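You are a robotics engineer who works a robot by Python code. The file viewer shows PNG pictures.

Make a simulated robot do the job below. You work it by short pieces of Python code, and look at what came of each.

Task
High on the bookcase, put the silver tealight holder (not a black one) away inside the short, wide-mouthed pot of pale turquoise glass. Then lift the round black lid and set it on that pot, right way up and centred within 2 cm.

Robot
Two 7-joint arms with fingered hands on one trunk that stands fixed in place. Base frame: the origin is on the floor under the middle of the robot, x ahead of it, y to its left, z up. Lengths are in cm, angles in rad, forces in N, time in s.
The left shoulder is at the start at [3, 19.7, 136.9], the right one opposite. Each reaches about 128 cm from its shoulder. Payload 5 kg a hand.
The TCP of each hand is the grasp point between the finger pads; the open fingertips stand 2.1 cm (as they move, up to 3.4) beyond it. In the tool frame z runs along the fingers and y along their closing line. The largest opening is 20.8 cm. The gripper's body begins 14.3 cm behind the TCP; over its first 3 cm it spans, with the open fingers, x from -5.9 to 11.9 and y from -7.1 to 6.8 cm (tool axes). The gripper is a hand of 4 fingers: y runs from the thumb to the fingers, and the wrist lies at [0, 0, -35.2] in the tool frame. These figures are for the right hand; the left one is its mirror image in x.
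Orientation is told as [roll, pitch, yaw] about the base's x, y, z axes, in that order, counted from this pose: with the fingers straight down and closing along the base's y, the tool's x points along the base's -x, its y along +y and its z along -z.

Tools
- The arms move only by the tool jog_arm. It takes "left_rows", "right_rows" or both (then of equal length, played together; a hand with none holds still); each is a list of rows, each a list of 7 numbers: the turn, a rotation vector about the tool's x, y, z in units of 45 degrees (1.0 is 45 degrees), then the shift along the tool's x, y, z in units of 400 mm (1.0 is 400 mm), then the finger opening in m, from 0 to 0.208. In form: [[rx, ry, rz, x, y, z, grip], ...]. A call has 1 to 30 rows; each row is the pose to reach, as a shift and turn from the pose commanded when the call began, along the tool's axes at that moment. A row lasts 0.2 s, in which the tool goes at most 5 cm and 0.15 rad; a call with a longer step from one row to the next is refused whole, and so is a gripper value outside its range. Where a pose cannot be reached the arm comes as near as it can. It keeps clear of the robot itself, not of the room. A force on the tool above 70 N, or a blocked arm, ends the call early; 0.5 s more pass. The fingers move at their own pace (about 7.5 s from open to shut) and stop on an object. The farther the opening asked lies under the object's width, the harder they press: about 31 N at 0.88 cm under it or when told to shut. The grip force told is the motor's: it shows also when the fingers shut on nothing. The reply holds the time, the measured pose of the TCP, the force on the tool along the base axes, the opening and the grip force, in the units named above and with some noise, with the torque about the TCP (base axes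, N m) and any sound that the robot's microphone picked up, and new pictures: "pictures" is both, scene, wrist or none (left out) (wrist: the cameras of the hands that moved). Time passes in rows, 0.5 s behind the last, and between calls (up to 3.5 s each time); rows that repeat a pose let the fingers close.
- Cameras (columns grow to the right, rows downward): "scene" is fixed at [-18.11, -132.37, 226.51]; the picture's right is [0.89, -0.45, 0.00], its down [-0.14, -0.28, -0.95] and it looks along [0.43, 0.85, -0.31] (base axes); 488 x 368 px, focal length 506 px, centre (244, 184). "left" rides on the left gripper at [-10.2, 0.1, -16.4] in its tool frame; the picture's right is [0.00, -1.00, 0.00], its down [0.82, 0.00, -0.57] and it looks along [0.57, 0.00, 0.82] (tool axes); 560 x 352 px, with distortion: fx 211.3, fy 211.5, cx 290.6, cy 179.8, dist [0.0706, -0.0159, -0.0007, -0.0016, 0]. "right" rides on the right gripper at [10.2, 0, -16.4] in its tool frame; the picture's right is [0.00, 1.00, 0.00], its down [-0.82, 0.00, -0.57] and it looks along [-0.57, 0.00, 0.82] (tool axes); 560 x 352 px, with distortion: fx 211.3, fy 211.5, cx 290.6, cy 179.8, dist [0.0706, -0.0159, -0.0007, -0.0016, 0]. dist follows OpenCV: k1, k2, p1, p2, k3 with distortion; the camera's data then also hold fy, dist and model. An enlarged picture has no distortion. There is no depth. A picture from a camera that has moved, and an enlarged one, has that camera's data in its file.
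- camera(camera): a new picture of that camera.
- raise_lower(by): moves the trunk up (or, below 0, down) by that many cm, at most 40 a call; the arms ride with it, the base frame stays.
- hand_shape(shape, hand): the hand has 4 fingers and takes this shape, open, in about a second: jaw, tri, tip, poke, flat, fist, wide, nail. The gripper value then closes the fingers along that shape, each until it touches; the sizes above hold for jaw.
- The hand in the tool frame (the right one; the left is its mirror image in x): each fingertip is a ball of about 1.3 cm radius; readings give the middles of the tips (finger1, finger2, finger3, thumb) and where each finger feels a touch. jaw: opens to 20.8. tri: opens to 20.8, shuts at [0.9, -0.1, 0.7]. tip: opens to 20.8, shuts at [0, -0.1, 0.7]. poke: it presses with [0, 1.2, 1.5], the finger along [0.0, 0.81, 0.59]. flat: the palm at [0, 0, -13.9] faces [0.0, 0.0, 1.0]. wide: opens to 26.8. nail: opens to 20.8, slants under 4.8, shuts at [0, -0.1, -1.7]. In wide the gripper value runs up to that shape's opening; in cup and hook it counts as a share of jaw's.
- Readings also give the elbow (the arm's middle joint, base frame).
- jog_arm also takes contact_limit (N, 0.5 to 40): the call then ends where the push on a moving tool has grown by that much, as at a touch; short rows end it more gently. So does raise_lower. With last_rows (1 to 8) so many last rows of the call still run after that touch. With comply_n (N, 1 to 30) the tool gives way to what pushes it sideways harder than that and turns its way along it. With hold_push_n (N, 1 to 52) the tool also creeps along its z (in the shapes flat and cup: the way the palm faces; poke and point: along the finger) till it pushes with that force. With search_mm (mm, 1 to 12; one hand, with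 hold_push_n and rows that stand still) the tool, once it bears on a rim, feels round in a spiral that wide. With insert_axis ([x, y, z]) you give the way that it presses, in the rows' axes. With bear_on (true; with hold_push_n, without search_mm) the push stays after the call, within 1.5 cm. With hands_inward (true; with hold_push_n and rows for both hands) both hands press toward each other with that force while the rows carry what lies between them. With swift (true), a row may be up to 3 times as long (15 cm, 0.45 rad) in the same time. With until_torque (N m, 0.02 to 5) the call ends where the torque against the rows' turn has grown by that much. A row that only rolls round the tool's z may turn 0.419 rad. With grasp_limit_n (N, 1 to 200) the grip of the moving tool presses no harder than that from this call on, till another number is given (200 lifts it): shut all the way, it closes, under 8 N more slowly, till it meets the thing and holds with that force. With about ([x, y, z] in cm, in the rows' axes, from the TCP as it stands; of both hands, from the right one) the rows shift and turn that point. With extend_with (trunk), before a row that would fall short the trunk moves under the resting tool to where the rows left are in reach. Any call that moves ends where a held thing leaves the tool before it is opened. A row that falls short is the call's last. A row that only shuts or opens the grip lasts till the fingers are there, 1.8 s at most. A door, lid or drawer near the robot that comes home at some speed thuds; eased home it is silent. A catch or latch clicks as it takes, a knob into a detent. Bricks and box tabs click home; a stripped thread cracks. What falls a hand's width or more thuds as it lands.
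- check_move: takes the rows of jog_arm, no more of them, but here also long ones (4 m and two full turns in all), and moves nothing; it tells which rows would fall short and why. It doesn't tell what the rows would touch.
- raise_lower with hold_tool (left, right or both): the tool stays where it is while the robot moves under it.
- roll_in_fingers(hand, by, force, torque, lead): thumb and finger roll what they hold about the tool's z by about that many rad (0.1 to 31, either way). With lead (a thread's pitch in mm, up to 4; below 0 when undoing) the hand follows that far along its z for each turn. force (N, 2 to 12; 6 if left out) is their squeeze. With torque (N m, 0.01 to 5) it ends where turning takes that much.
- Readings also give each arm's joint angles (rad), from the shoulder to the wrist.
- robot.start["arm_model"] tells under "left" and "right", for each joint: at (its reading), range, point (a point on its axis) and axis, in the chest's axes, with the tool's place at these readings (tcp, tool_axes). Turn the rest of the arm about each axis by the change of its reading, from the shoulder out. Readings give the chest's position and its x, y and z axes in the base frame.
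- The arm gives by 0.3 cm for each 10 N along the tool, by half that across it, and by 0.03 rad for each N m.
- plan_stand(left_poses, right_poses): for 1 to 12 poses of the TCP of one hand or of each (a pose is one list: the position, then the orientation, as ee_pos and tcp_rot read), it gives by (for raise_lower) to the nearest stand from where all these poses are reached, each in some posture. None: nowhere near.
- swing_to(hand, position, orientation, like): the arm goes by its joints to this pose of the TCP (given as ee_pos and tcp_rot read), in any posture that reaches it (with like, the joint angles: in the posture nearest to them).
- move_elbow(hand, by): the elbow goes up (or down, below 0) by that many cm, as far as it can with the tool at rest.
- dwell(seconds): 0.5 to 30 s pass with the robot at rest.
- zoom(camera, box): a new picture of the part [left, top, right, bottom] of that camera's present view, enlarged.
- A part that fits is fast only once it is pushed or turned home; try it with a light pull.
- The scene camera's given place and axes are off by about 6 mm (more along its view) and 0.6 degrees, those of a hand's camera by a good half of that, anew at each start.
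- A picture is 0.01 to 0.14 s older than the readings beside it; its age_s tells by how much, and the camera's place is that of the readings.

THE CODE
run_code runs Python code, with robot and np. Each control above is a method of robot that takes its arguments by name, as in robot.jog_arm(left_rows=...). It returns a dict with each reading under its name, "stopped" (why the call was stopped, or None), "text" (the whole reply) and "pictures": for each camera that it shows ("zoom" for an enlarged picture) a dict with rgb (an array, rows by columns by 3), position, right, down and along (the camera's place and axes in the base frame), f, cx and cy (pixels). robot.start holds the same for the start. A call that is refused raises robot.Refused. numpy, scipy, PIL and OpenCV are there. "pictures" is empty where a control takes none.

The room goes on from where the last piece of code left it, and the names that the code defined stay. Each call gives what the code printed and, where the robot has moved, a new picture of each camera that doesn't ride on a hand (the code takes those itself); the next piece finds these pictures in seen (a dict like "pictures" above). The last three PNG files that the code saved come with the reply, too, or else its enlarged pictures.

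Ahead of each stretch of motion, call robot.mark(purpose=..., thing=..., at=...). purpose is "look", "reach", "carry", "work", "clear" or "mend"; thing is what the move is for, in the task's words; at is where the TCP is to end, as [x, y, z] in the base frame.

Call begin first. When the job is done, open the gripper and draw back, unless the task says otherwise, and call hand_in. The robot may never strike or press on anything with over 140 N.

Request:
begin()

```text
The code runs in /workdir/runs/start0.
t: 0.0
left_ee_pos: [28.11, 52.78, 162.81]
left_tcp_rot: [0.001, 0.001, -0.001]
left_force: [0.4, -0.5, -0.3]
left_moment: [0.02, -0.05, -0.01]
left_grip_width: 20.78
left_gripper_force: 0.0
left_shape: jaw
left_fingertips: [[-3.71, 11.63, 0.76], [0.01, 11.64, 0.83], [3.67, 11.68, 0.87], [0.03, -12.01, 0.68]]
left_joint angles: [1.098, -0.384, 0.374, 1.473, -0.122, 1.789, 0.798]
left_elbow: [-2.13, 22.67, 184.32]
right_ee_pos: [55.62, -19.66, 145.43]
right_tcp_rot: [0.002, 0.0, 0.0]
right_force: [0.6, -0.2, 0.7]
right_moment: [0.01, -0.02, 0.04]
right_grip_width: 20.8
right_gripper_force: 0.1
right_shape: jaw
right_fingertips: [[3.75, 11.54, 0.91], [-0.07, 11.54, 0.88], [-3.71, 11.67, 0.88], [-0.08, -11.86, 0.6]]
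right_joint angles: [0.054, 0.14, 0.377, 1.662, -0.384, 1.473, -1.187]
right_elbow: [13.61, -34.69, 180.88]
trunk travel left (down, up): [-22.1, 26.9]
chest position: [0.2, 0.22, 136.63]
chest axes: [[1.0, 0.0, -0.002], [0.0, 1.0, -0.0006], [0.002, 0.0006, 1.0]]
at 0 s; pictures: scene
```

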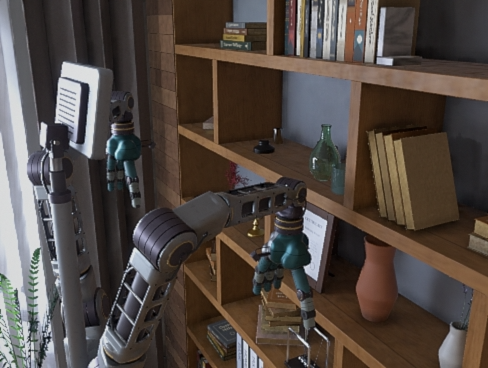

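```python
from PIL import Image
import json
print(robot.start.keys())
print(robot.start['arm_model'])
def save(p,name,scale=1):
    im=Image.fromarray(np.asarray(p['rgb']).astype(np.uint8))
    if scale!=1: im=im.resize((int(im.width*scale),int(im.height*scale)),Image.LANCZOS)
    im.save(name)
z1=robot.zoom(camera='scene',box=[230,100,370,205])['pictures']['zoom']
print({k:(v if k!='rgb' else v.shape) for k,v in z1.items()})
save(z1,'z1.png')
l0=robot.camera(camera='left')['pictures']['left']; save(l0,'l0.png',2)
r0=robot.camera(camera='right')['pictures']['right']; save(r0,'r0.png',2)
print({k:(v if k!='rgb' else v.shape) for k,v in l0.items()})
print({k:(v if k!='rgb' else v.shape) for k,v in r0.items()})
```

```text
dict_keys(['stopped', 'text', 't', 'left_ee_pos', 'left_tcp_rot', 'left_force', 'left_moment', 'left_grip_width', 'left_gripper_force', 'left_shape', 'left_fingertips', 'left_joint angles', 'left_elbow', 'right_ee_pos', 'right_tcp_rot', 'right_force', 'right_moment', 'right_grip_width', 'right_gripper_force', 'right_shape', 'right_fingertips', 'right_joint angles', 'right_elbow', 'trunk travel left (down, up)', 'chest position', 'chest axes', 'pictures', 'arm_model'])
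{'left': {'at': [1.09799, -0.38467, 0.37402, 1.47306, -0.12252, 1.78914, 0.79709], 'range': [[-2.25147, 2.25147], [-1.46608, 2.05949], [-2.56563, 2.56563], [0.03491, 2.56563], [-2.86234, 2.86234], [-2.00713, 2.00713], [-3.00197, 3.00197]], 'point': [[2.75, 13.52, -16.54], [2.72, 19.61, 0.19], [0.24, 19.66, 14.32], [-2.46, 22.73, 47.84], [6.36, 32.09, 55.11], [27.31, 52.57, 61.7], [27.33, 52.58, 54.7]], 'axis': [[-0.0019, 0.3424, 0.9396], [-0.8899, 0.4279, -0.1578], [0.1729, -0.0034, -0.9849], [-0.6742, 0.7286, -0.1209], [-0.6977, -0.682, -0.2193], [-0.6988, 0.7153, -0.0016], [-0.0031, -0.0007, 1.0]], 'slides': [False, False, False, False, False, False, False], 'tcp': [27.41, 52.6, 26.48], 'tool_axes': [[-1.0, 0.0, -0.0031], [0.0, 1.0, 0.0007], [0.0031, 0.0007, -1.0]]}, 'right': {'at': [0.05411, 0.1391, 0.37629, 1.66225, -0.38415, 1.47253, -1.18735], 'range': [[-2.25147, 2.25147], [-1.46608, 2.05949], [-2.56563, 2.56563], [0.03491, 2.56563], [-2.86234, 2.86234], [-2.00713, 2.00713], [-3.00197, 3.00197]], 'point': [[2.75, -13.65, -16.55], [2.72, -19.77, 0.17], [4.68, -24.75, 13.48], [13.3, -34.9, 44.51], [27.3, -30.99, 47.14], [55.02, -19.81, 44.29], [55.05, -19.8, 37.29]], 'axis': [[0.0019, 0.3434, -0.9392], [0.0534, 0.9378, 0.343], [0.1365, -0.3472, 0.9278], [-0.3139, 0.8732, 0.3729], [0.9232, 0.3724, -0.0949], [-0.3741, 0.9274, -0.0003], [0.0031, 0.001, -1.0]], 'slides': [False, False, False, False, False, False, False], 'tcp': [55.13, -19.77, 9.08], 'tool_axes': [[-1.0, 0.0001, -0.0031], [0.0001, 1.0, 0.001], [0.0031, 0.001, -1.0]]}}
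{'position': array([ -18.11, -132.37,  226.51]), 'right': array([ 0.8916, -0.4527,  0.    ]), 'down': array([-0.1407, -0.277 , -0.9505]), 'along': array([ 0.4303,  0.8475, -0.3107]), 'f': 1762.2, 'cx': 48.8, 'cy': 293.8, 'age_s': 0.114, 'rgb': (368, 488, 3)}
{'position': array([ 38.36,  52.95, 179.23]), 'right': array([ 5.5e-03, -1.0e+00,  5.0e-04]), 'down': array([-0.8203, -0.0043,  0.5719]), 'along': array([-0.5719, -0.0036, -0.8203]), 'f': 211.3, 'cx': 290.6, 'cy': 179.8, 'fy': 211.5, 'dist': array([ 0.0706, -0.0159, -0.0007, -0.0016,  0.    ]), 'model': 'radial', 'age_s': 0.09, 'rgb': (352, 560, 3)}
{'position': array([ 45.52, -19.39, 161.82]), 'right': array([ 5.5e-03,  1.0e+00, -5.0e-04]), 'down': array([ 0.8215, -0.0043,  0.5702]), 'along': array([ 0.5702, -0.0035, -0.8215]), 'f': 211.3, 'cx': 290.6, 'cy': 179.8, 'fy': 211.5, 'dist': array([ 0.0706, -0.0159, -0.0007, -0.0016,  0.    ]), 'model': 'radial', 'age_s': 0.093, 'rgb': (352, 560, 3)}
at 0 s; pictures: z1.png, l0.png, r0.png
```

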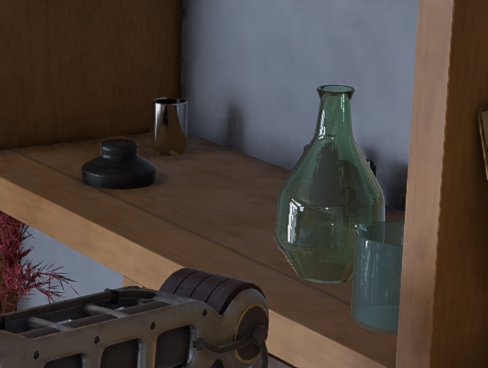

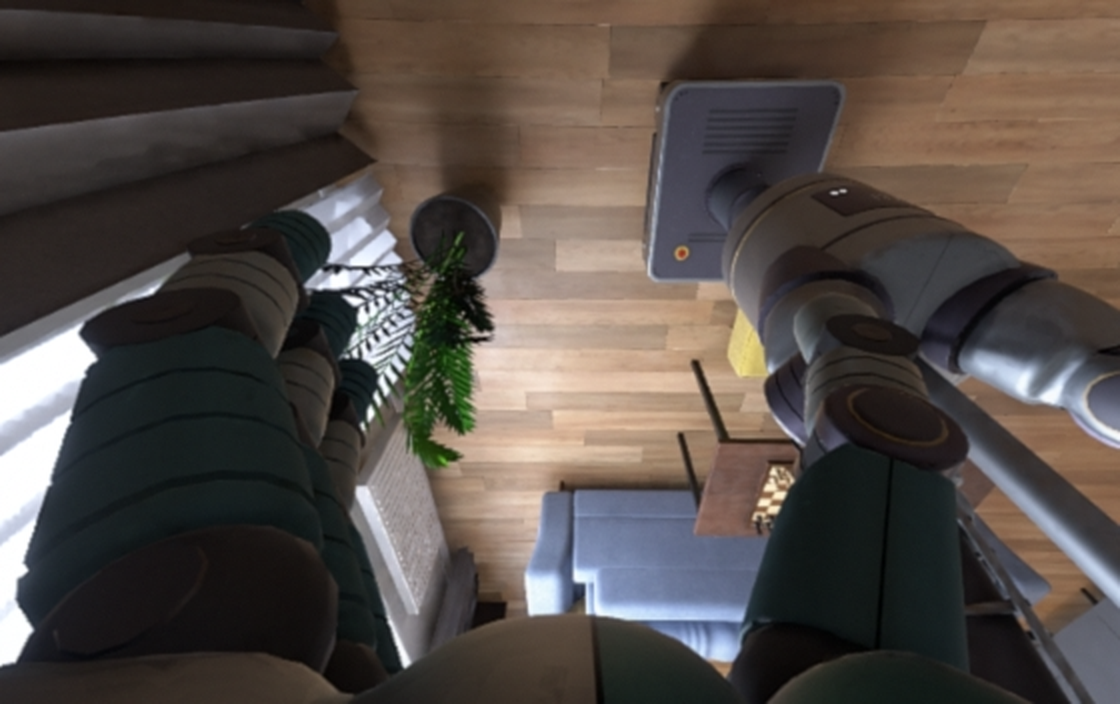

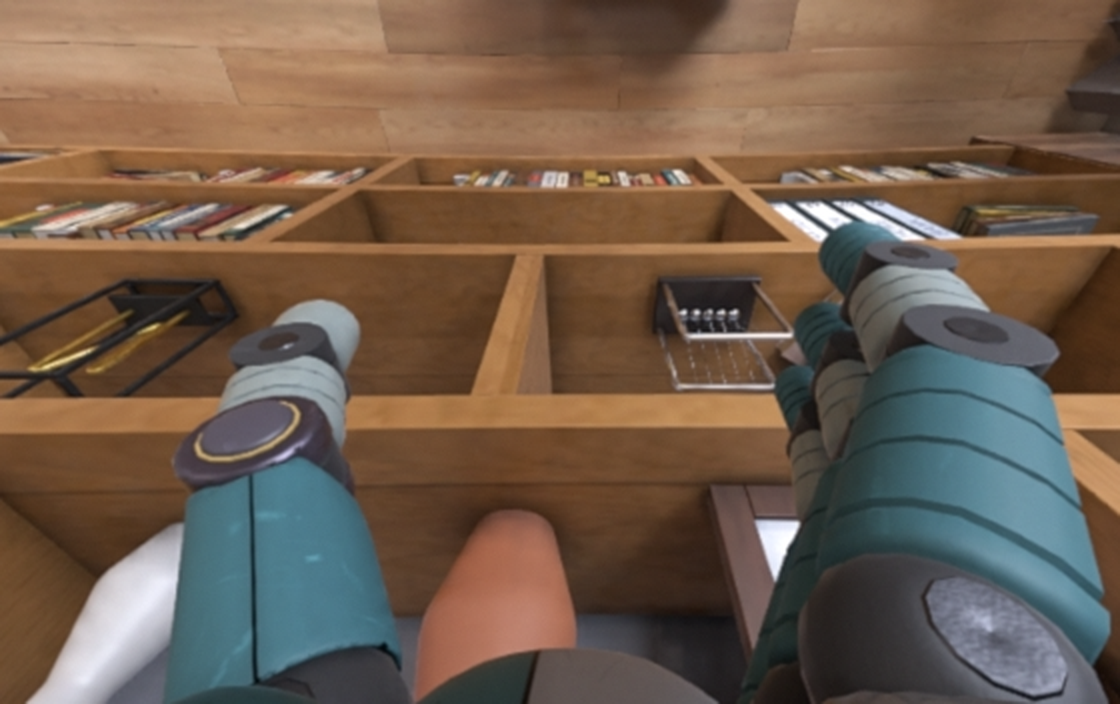

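```python
s0=robot.camera(camera='scene')['pictures']['scene']; save(s0,'s0.png',3)
z2=robot.zoom(camera='scene',box=[240,115,300,160])['pictures']['zoom']; save(z2,'z2.png',2)
z3=robot.zoom(camera='scene',box=[285,120,385,205])['pictures']['zoom']; save(z3,'z3.png',2)
for z in (z2,z3): print({k:(v if k!='rgb' else v.shape) for k,v in z.items()})
```

```text
{'position': array([ -18.11, -132.37,  226.51]), 'right': array([ 0.8916, -0.4527,  0.    ]), 'down': array([-0.1407, -0.277 , -0.9505]), 'along': array([ 0.4303,  0.8475, -0.3107]), 'f': 4111.7, 'cx': 32.5, 'cy': 562.2, 'age_s': 0.114, 'rgb': (368, 488, 3)}
{'position': array([ -18.11, -132.37,  226.51]), 'right': array([ 0.8916, -0.4527,  0.    ]), 'down': array([-0.1407, -0.277 , -0.9505]), 'along': array([ 0.4303,  0.8475, -0.3107]), 'f': 2188.7, 'cx': -150.0, 'cy': 277.1, 'age_s': 0.114, 'rgb': (368, 488, 3)}
at 0 s; pictures: s0.png, z2.png, z3.png
```

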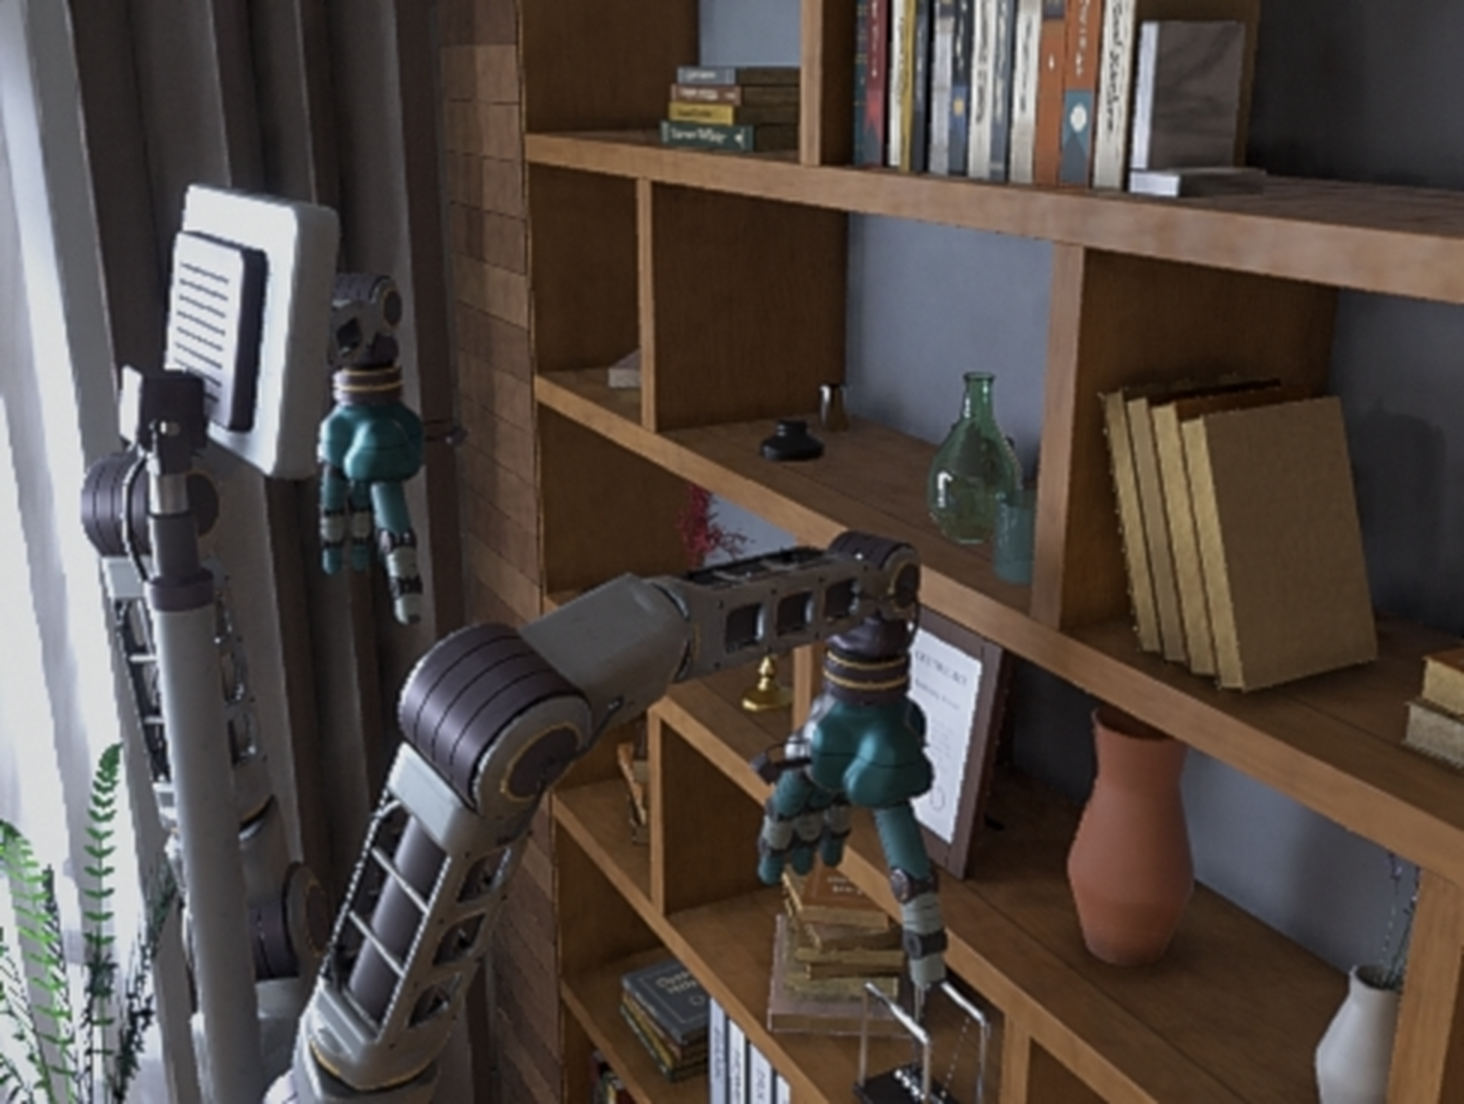

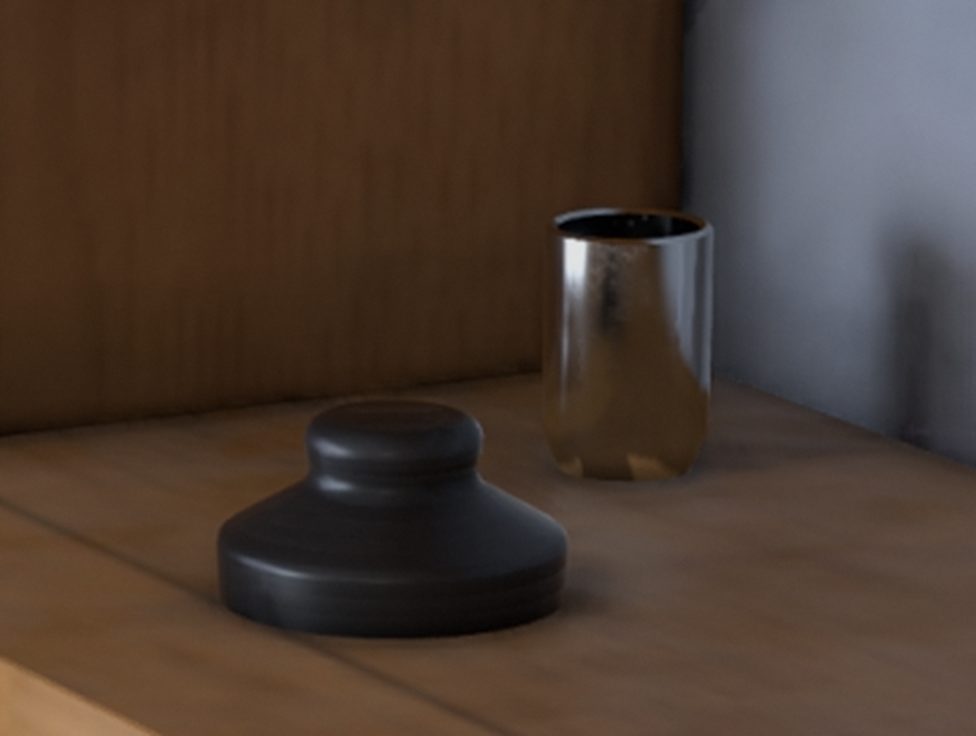

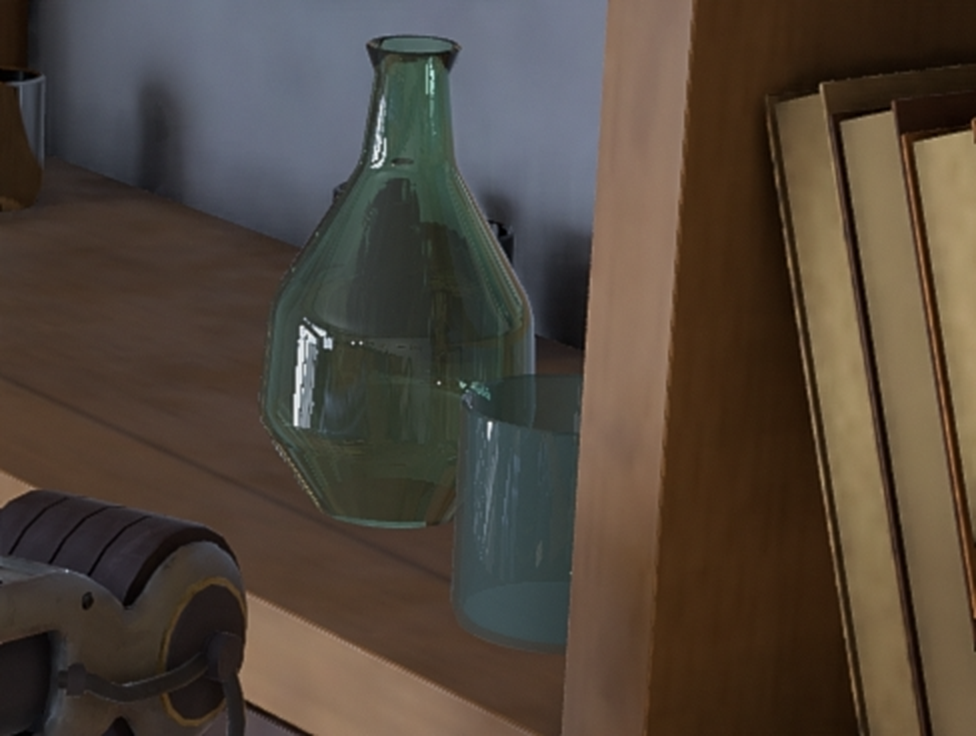

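```python
import cv2
from scipy.spatial.transform import Rotation as Rot
np.set_printoptions(precision=2,suppress=True,linewidth=160)
def ray(p,u,v):
    if 'dist' in p and p.get('dist') is not None:
        K=np.array([[p['f'],0,p['cx']],[0,p.get('fy',p['f']),p['cy']],[0,0,1.]])
        x,y=cv2.undistortPoints(np.array([[[u,v]]],float),K,np.array(p['dist'],float))[0,0]
    else:
        x=(u-p['cx'])/p['f']; y=(v-p['cy'])/p.get('fy',p['f'])
    d=np.array(p['along'])+x*np.array(p['right'])+y*np.array(p['down'])
    return np.array(p['position'],float), d/np.linalg.norm(d)
def hit(p,u,v,ax,val):
    o,d=ray(p,u,v); return o+d*(val-o[ax])/d[ax]
def proj(p,P):
    P=np.atleast_2d(P)-np.array(p['position'])
    X=np.stack([P@p['right'],P@p['down'],P@p['along']],1)
    x=X[:,0]/X[:,2]; y=X[:,1]/X[:,2]
    if p.get('dist') is not None:
        k1,k2,p1,p2,k3=p['dist']; r2=x*x+y*y
        s=1+k1*r2+k2*r2**2+k3*r2**3
        x,y=x*s+2*p1*x*y+p2*(r2+2*x*x), y*s+p1*(r2+2*y*y)+2*p2*x*y
    return np.stack([p['f']*x+p['cx'],p.get('fy',p['f'])*y+p['cy']],1)
def tri(*obs):
    A=np.zeros((3,3));b=np.zeros(3);rs=[]
    for p,u,v in obs:
        o,d=ray(p,u,v);M=np.eye(3)-np.outer(d,d);A+=M;b+=M@o;rs.append((o,M))
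    X=np.linalg.solve(A,b)
    return X,[round(float(np.linalg.norm(M@(X-o))),2) for o,M in rs]
print('floor line',[hit(r0,u/2,v/2,2,0) for u,v in [(100,146),(410,155),(700,155),(970,145)]])
print('divider top', tri((r0,473/2,395/2),(s0,1030/3,1030/3)), tri((r0,517/2,395/2),(s0,1003/3,1008/3)))
print('frame', tri((r0,710/2,486/2),(s0,965/3,878/3)))
za=robot.zoom(camera='scene',box=[290,260,430,365])['pictures']['zoom']; save(za,'za.png',2)
zb=robot.zoom(camera='scene',box=[165,30,305,135])['pictures']['zoom']; save(zb,'zb.png',2)
zc=robot.zoom(camera='right',box=[200,150,420,290])['pictures']['zoom']; save(zc,'zc.png',2)
```

```text
floor line [array([  71.89, -177.32,    0.  ]), array([ 72.4 , -78.13,   0.  ]), array([72.52, 21.32,  0.  ]), array([ 72.03, 109.64,   0.  ])]
divider top (array([ 68.77, -28.95, 132.78]), [0.51, 0.51]) (array([ 68.36, -25.03, 133.17]), [0.61, 0.61])
frame (array([ 74.41,  -8.83, 138.24]), [0.34, 0.34])
at 0 s; pictures: za.png, zb.png, zc.png
```

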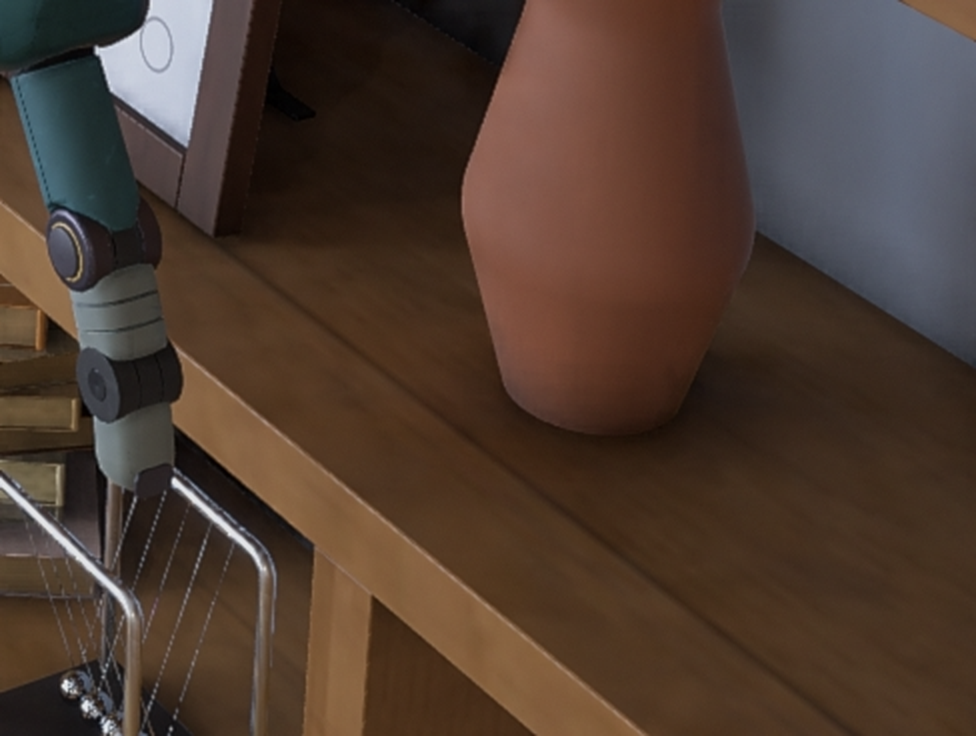

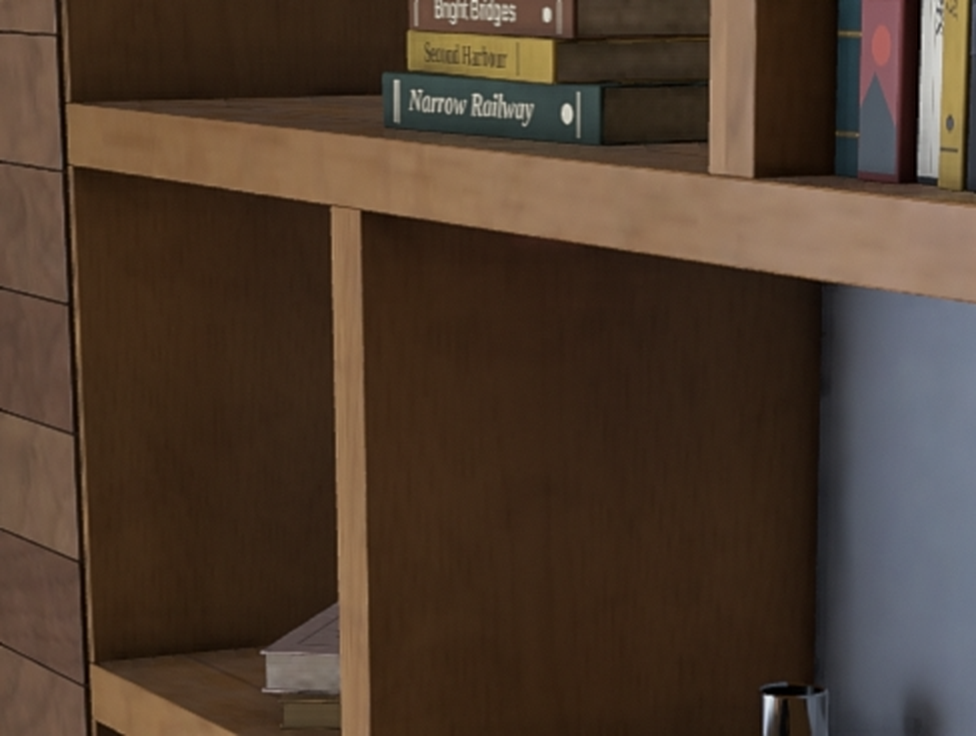

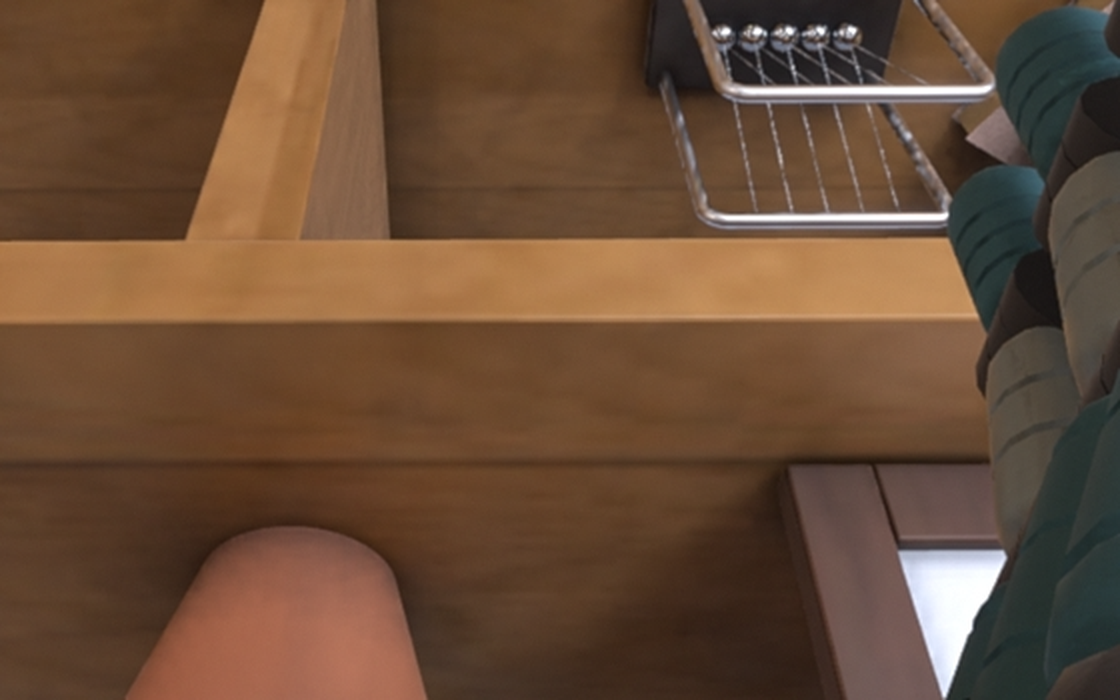

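```python
print(tri((zc,187/2,240/2),(za,372/2,597/2)), tri((zc,301/2,239/2),(za,315/2,545/2)), tri((zc,789/2,464/2),(za,216/2,237/2)))
XF=68.5
print('left divider top',hit(zb,331/2,206/2,0,XF),hit(zb,361/2,210/2,0,XF))
print('left div bottom',hit(s0,656/3,433/3,0,XF))
print('right div bottom',hit(s0,1030/3,617/3,0,XF),hit(s0,1060/3,630/3,0,XF))
print('right div top',hit(s0,1056/3,241/3,0,XF),hit(s0,1085/3,246/3,0,XF))
print('shelf edge',hit(z3,250/2,595/2,0,XF),hit(z3,530/2,735/2,0,XF),hit(z2,0,660/2,0,XF),hit(z2,150/2,733/2,0,XF))
```

```text
(array([ 68.79, -29.19, 132.41]), [0.73, 0.73]) (array([ 68.68, -25.18, 132.56]), [0.7, 0.7]) (array([ 74.22,  -8.83, 138.05]), [0.49, 0.49])
left divider top [ 68.5   67.35 210.4 ] [ 68.5   62.92 210.46]
left div bottom [ 68.5   62.38 174.95]
right div bottom [ 68.5  -24.49 175.74] [ 68.5  -28.96 175.94]
right div top [ 68.5  -24.7  211.08] [ 68.5  -28.63 211.05]
shelf edge [ 68.5   -6.21 175.35] [ 68.5  -22.9  175.44] [ 68.5   41.72 174.88] [ 68.5   33.78 174.98]
at 0 s; pictures: none, as the robot has not moved
```

```python
ZS=175.2
def cyl(p,ul,ur,vb,vt,s=2):
    # ul,ur: left/right edges; vb: row of bottom centre; vt: row of top centre
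    c=hit(p,(ul+ur)/2/s,vb/s,2,ZS)
    dist=(c-p['position'])@p['along']
    d=(ur-ul)/s/p['f']*dist
    o,r=ray(p,(ul+ur)/2/s,vt/s); t=np.linalg.norm((c-o)[:2])/np.linalg.norm(r[:2])
    return c,round(d,2),round((o+r*t)[2]-ZS,2)
print('lid',cyl(z2,218,568,592,418))
print('knob',cyl(z2,306,484,592,418))
print('lid skirt',cyl(z2,218,568,592,540))
print('neck',cyl(z2,310,478,592,472))
print('holder',cyl(z2,543,712,463,224))
print('bottle',cyl(z3,260,536,503,45))
print('pot',cyl(z3,452,640,615,402))
print('back',hit(z2,720/2,375/2,2,ZS),hit(z3,570/2,345/2,2,ZS))
z4=robot.zoom(camera='scene',box=[315,155,365,200])['pictures']['zoom']; save(z4,'z4.png',2)
```

```text
lid (array([ 79.7 ,  42.13, 175.2 ]), np.float64(8.76), np.float64(4.46))
knob (array([ 79.75,  42.11, 175.2 ]), np.float64(4.46), np.float64(4.46))
lid skirt (array([ 79.7 ,  42.13, 175.2 ]), np.float64(8.76), np.float64(1.34))
neck (array([ 79.72,  42.12, 175.2 ]), np.float64(4.21), np.float64(3.08))
holder (array([ 91.98,  51.36, 175.2 ]), np.float64(4.5), np.float64(6.46))
bottle (array([ 80.22,   0.97, 175.2 ]), np.float64(10.8), np.float64(18.13))
pot (array([ 77.04, -12.58, 175.2 ]), np.float64(6.8), np.float64(7.99))
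back [ 99.62  59.21 175.2 ] [100.7   16.71 175.2 ]
at 0 s; pictures: z4.png
```

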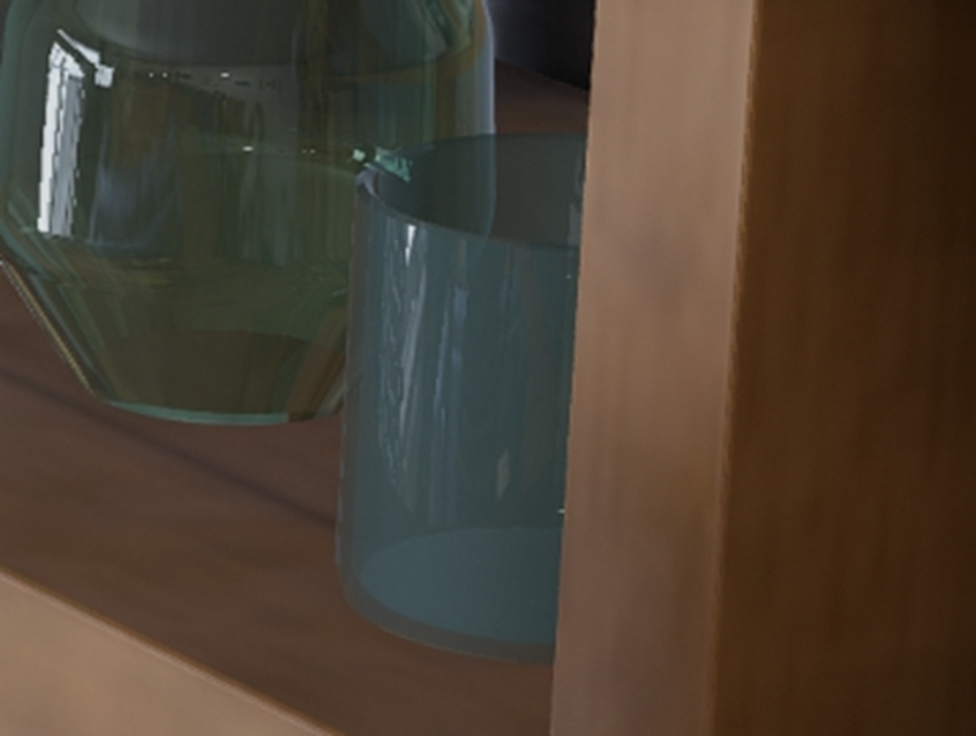

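```python
R0=np.diag([-1.,1,-1])
def Rof(rpy): return Rot.from_euler('xyz',rpy).as_matrix()@R0
def rpy_ty(tilt,yaw): return [0,-np.radians(90-tilt),np.radians(yaw)]
print(Rof(rpy_ty(30,40)))
poses=[[92,51.4,181]+rpy_ty(30,45),[77.8,-13,190]+rpy_ty(30,10),[77.8,-13,185]+rpy_ty(30,10),[79.7,42.1,179]+rpy_ty(30,10)]
print(robot.plan_stand(left_poses=poses)['text'])
robot.mark(purpose='reach',thing='silver tealight holder',at=[92,51.4,181])
r=robot.hand_shape(shape='tip',hand='left'); print(r['text'])
zh=robot.zoom(camera='scene',box=[50,85,220,213])['pictures']['zoom']; save(zh,'zh.png',2)
zh2=robot.zoom(camera='scene',box=[190,170,400,335])['pictures']['zoom']; save(zh2,'zh2.png',2)
l1=robot.camera(camera='left')['pictures']['left']; save(l1,'l1.png',2)
```

```text
[[-0.38 -0.64  0.66]
 [-0.32  0.77  0.56]
 [-0.87  0.   -0.5 ]]
by: None
t: 0.9
left_ee_pos: [28.14, 52.78, 162.78]
left_tcp_rot: [0.001, 0.001, -0.001]
left_force: [-0.7, -0.7, -0.6]
left_moment: [0.05, 0.01, 0.0]
left_grip_width: 20.79
left_gripper_force: 0.0
left_shape: tip
left_fingertips: [[-3.69, 16.14, -1.77], [0.01, 11.64, 0.83], [3.72, 16.22, -1.82], [0.03, -12.01, 0.68]]
left_joint angles: [1.098, -0.384, 0.375, 1.473, -0.124, 1.789, 0.798]
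left_elbow: [-2.29, 22.96, 184.75]
right_ee_pos: [55.63, -19.69, 145.45]
right_tcp_rot: [0.002, 0.0, 0.0]
right_force: [-0.4, -0.7, -0.8]
right_moment: [-0.02, -0.03, -0.01]
right_grip_width: 20.8
right_gripper_force: 0.0
right_shape: jaw
right_fingertips: [[3.75, 11.54, 0.91], [-0.07, 11.54, 0.88], [-3.71, 11.67, 0.88], [-0.08, -11.86, 0.6]]
right_joint angles: [0.054, 0.14, 0.377, 1.662, -0.384, 1.473, -1.187]
right_elbow: [13.61, -34.69, 180.88]
trunk travel left (down, up): [-22.1, 26.9]
chest position: [0.21, 0.21, 136.63]
chest axes: [[1.0, 0.0, -0.002], [0.0, 1.0, -0.0005], [0.002, 0.0005, 1.0]]
at 1 s; pictures: scene, zh.png, zh2.png, l1.png
```

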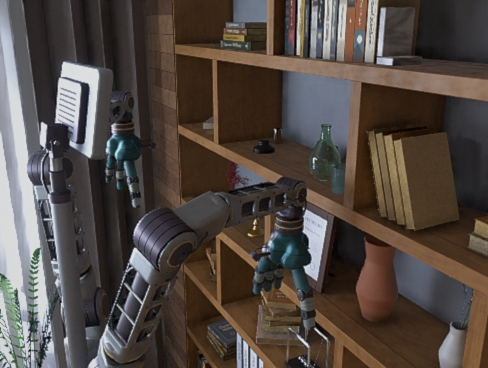

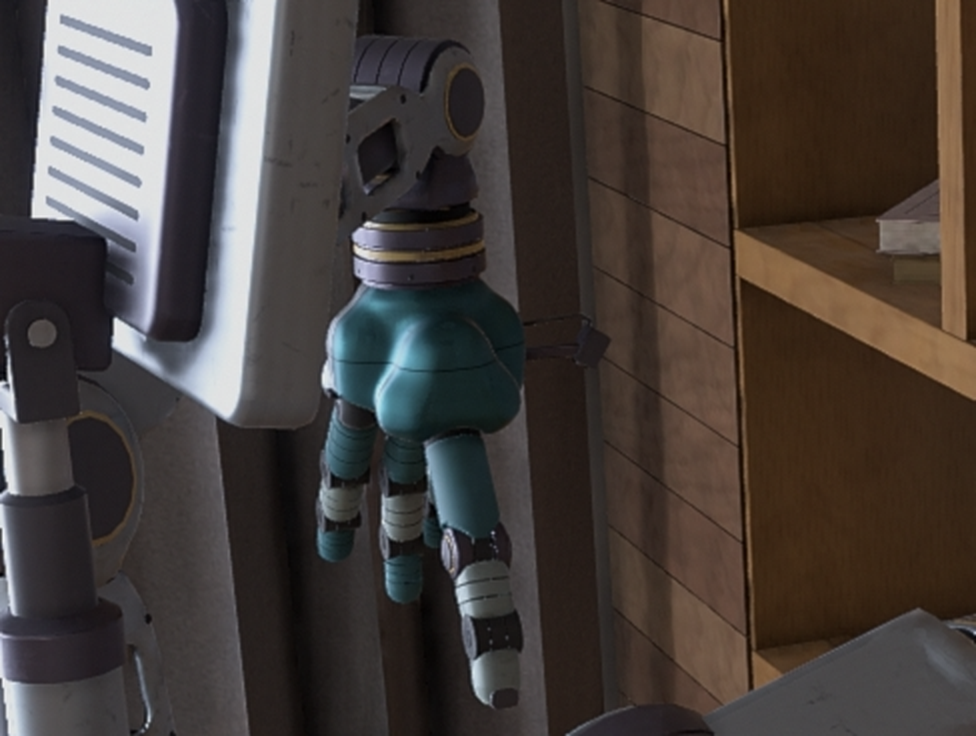

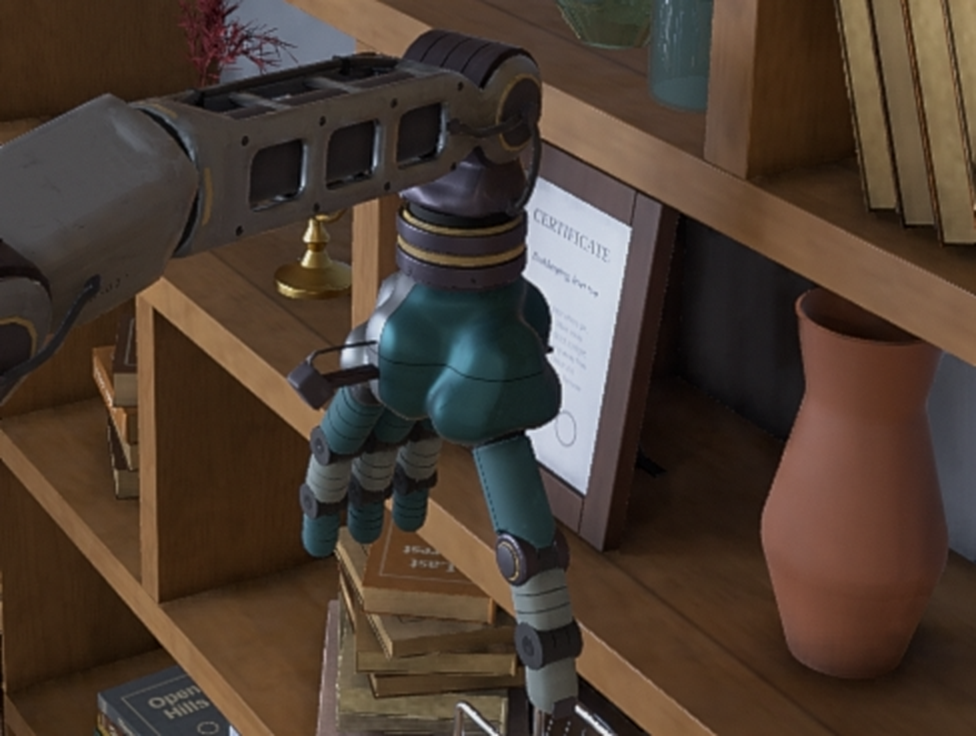

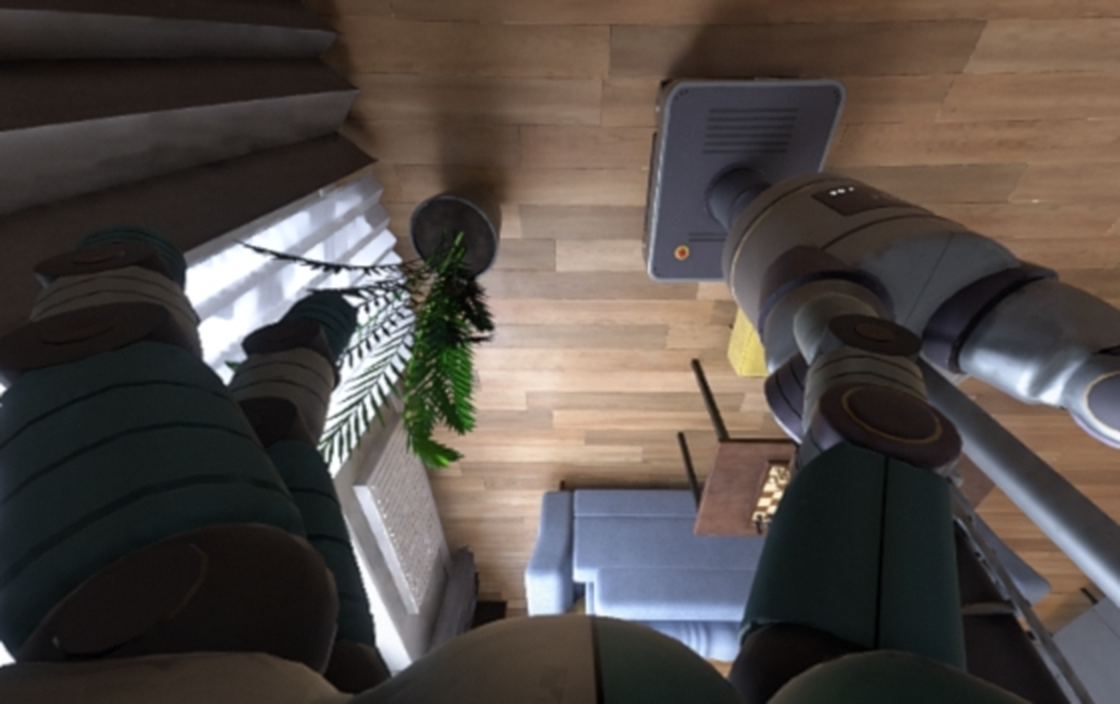

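```python
for P in ([92,51.4,181],[77.8,-13,190],[77.8,-13,185],[79.7,42.1,179]):
    for yaw in (-10,10,30,45,60):
        print(P,yaw,[robot.plan_stand(left_poses=[P+rpy_ty(t,yaw)])['text'] for t in (20,30,40)])
```

```text
[92, 51.4, 181] -10 ['by: 20.0', 'by: 20.0', 'by: 20.0']
[92, 51.4, 181] 10 ['by: 20.0', 'by: 20.0', 'by: 20.0']
[92, 51.4, 181] 30 ['by: 20.0', 'by: 20.0', 'by: 20.0']
[92, 51.4, 181] 45 ['by: 20.0', 'by: 20.0', 'by: 20.0']
[92, 51.4, 181] 60 ['by: 20.0', 'by: 20.0', 'by: None']
[77.8, -13, 190] -10 ['by: 10.0', 'by: 20.0', 'by: 20.0']
[77.8, -13, 190] 10 ['by: 0.0', 'by: 10.0', 'by: None']
[77.8, -13, 190] 30 ['by: None', 'by: None', 'by: None']
[77.8, -13, 190] 45 ['by: None', 'by: None', 'by: None']
[77.8, -13, 190] 60 ['by: None', 'by: None', 'by: None']
[77.8, -13, 185] -10 ['by: 20.0', 'by: 20.0', 'by: 20.0']
[77.8, -13, 185] 10 ['by: 0.0', 'by: None', 'by: 10.0']
[77.8, -13, 185] 30 ['by: None', 'by: None', 'by: None']
[77.8, -13, 185] 45 ['by: None', 'by: None', 'by: None']
[77.8, -13, 185] 60 ['by: None', 'by: None', 'by: None']
[79.7, 42.1, 179] -10 ['by: 10.0', 'by: 10.0', 'by: 20.0']
[79.7, 42.1, 179] 10 ['by: 0.0', 'by: 10.0', 'by: 20.0']
[79.7, 42.1, 179] 30 ['by: 0.0', 'by: 10.0', 'by: 20.0']
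[79.7, 42.1, 179] 45 ['by: 10.0', 'by: 10.0', 'by: 20.0']
[79.7, 42.1, 179] 60 ['by: 20.0', 'by: 20.0', 'by: 20.0']
at 1 s; pictures: scene
```

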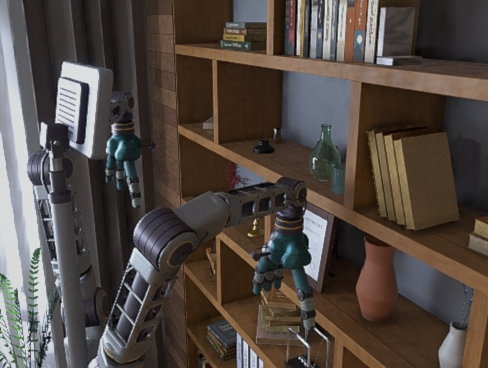

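```python
def pose(r,h='left'): return np.array(r[h+'_ee_pos'],float),Rof(r[h+'_tcp_rot'])
def toolhit(p,r,u,v,xv,h='left'):
    P,R=pose(r,h);o,d=ray(p,u,v);o=R.T@(o-P);d=R.T@d
    return o+d*(xv-o[0])/d[0]
for n,u,v,x in [('mid distal',283,337,-1.4),('mid middle',275,418,-1.5),('up distal',100,265,-5.1),('up middle',78,335,-5.2),('up base',150,598,-5.6),('th distal',872,335,-1.5),('th mid',885,418,-1.8),('th base',850,665,-2)]:
    print(n,toolhit(l1,r,u/2,v/2,x))
for n,u,v,x in [('up distal',243,243,-5.1),('up middle',162,318,-5.2),('up base',150,598,-5.6)]:
    print('jaw',n,toolhit(l0,robot.start,u/2,v/2,x))
P,R=pose(r)
for n,u,v in [('cam a',611,342),('cam b',590,320),('cam c',592,368),('wrist top',430,37),('wrist front',485,100),('ring l',353,250),('ring r',486,250),('body l',328,340),('body r',524,340)]:
    print(n,R.T@(hit(zh,u/2,v/2,1,52.8)-P))
AM=robot.start['arm_model']
def fk(h,q,chest):
    m=AM[h];T=np.eye(4);pts=[]
    for i in range(7):
        a=np.array(m['axis'][i]);a=a/np.linalg.norm(a);p=np.array(m['point'][i])
        pts.append(T[:3,:3]@p+T[:3,3])
        Ri=Rot.from_rotvec(a*(q[i]-m['at'][i])).as_matrix();Ti=np.eye(4);Ti[:3,:3]=Ri;Ti[:3,3]=p-Ri@p
        T=T@Ti
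    C=np.array(robot.start['chest axes']).T
    return C@(T[:3,:3]@m['tcp']+T[:3,3])+chest, C@T[:3,:3]@np.array(m['tool_axes']).T, np.array(pts)@C.T+chest
ch0=np.array(r['chest position'])
print(fk('left',r['left_joint angles'],ch0))
from scipy.optimize import least_squares
def ik(h,P,R,q0,chest,w=0.3):
    lo,hi=np.array(AM[h]['range']).T;q0=np.clip(q0,lo+1e-3,hi-1e-3)
    def f(q):
        p,Rr,_=fk(h,q,chest)
        return np.r_[p-P,30*Rot.from_matrix(Rr@R.T).as_rotvec(),w*(q-q0)]
    s=least_squares(f,q0,bounds=(lo,hi));return s.x,np.linalg.norm(s.fun[:6])
```

```text
mid distal [-1.4  11.44 -2.32]
mid middle [-1.5   9.06 -6.92]
up distal [-5.1  13.65 -4.51]
up middle [-5.2  10.67 -8.37]
up base [ -5.6    4.56 -14.04]
th distal [ -1.5  -11.15  -2.12]
th mid [-1.8  -8.6  -7.16]
th base [ -2.    -4.3  -13.33]
jaw up distal [-5.1  11.1  -2.53]
jaw up middle [-5.2   9.6  -7.64]
jaw up base [ -5.6    4.54 -14.05]
cam a [ -9.79   0.05 -17.55]
cam b [ -8.42   0.05 -19.21]
cam c [ -8.37   0.04 -15.91]
wrist top [  0.95   0.06 -38.58]
wrist front [ -2.31   0.06 -34.36]
ring l [  6.88   0.04 -25.41]
ring r [ -1.71   0.05 -24.6 ]
body l [  8.93   0.03 -19.72]
body r [ -3.85   0.04 -18.33]
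(array([ 27.68,  52.85, 163.  ]), array([[-1., -0., -0.],
       [-0.,  1.,  0.],
       [ 0.,  0., -1.]]), array([[  2.93,  13.72, 120.08],
       [  2.93,  19.82, 136.8 ],
       [  0.48,  19.89, 150.94],
       [ -2.14,  22.99, 184.46],
       [  6.71,  32.35, 191.7 ],
       [ 27.7 ,  52.82, 198.23],
       [ 27.69,  52.83, 191.23]]))
at 1 s; pictures: none, as the robot has not moved
```

```python
def tips(r,h):
    P,R=pose(r,h);return np.array(r[h+'_fingertips'])@R.T+P
def over(p,pts,name,s=2,rad=None,gam=1.0,lines=()):
    im=np.asarray(p['rgb']).astype(np.float32)/255
    im=(255*im**gam).astype(np.uint8)
    im=cv2.resize(im,None,fx=s,fy=s,interpolation=cv2.INTER_CUBIC)
    if len(pts):
      for X,(u,v) in zip(np.atleast_2d(pts),proj(p,pts)):
        rr=3 if rad is None else rad*p['f']/((X-p['position'])@p['along'])*s
        if abs(u)<5000 and abs(v)<5000 and rr>0: cv2.circle(im,(int(round(u*s)),int(round(v*s))),int(round(rr)),(255,0,0),1,cv2.LINE_AA)
    for L in lines:
        uv=proj(p,L)*s
        for a in uv:
            if np.all(np.abs(a)<5000): cv2.circle(im,(int(round(a[0])),int(round(a[1]))),1,(255,255,0),-1)
    Image.fromarray(im).save(name)
zl=robot.zoom(camera='scene',box=[90,160,160,213])['pictures']['zoom']
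zr=robot.zoom(camera='scene',box=[240,270,330,338])['pictures']['zoom']
over(zl,tips(r,'left'),'zl.png',rad=1.3,gam=.7);over(zr,tips(r,'right'),'zr.png',rad=1.3,gam=.7)
print(proj(zl,tips(r,'left'))*2,proj(zr,tips(r,'right'))*2)
r_shape=r
```

```text
[[593.3  203.52]
 [515.75 344.56]
 [345.93 234.07]
 [742.   587.92]] [[254.   213.26]
 [366.58 182.7 ]
 [469.5  153.05]
 [818.42 578.27]]
at 1 s; pictures: zl.png, zr.png
```

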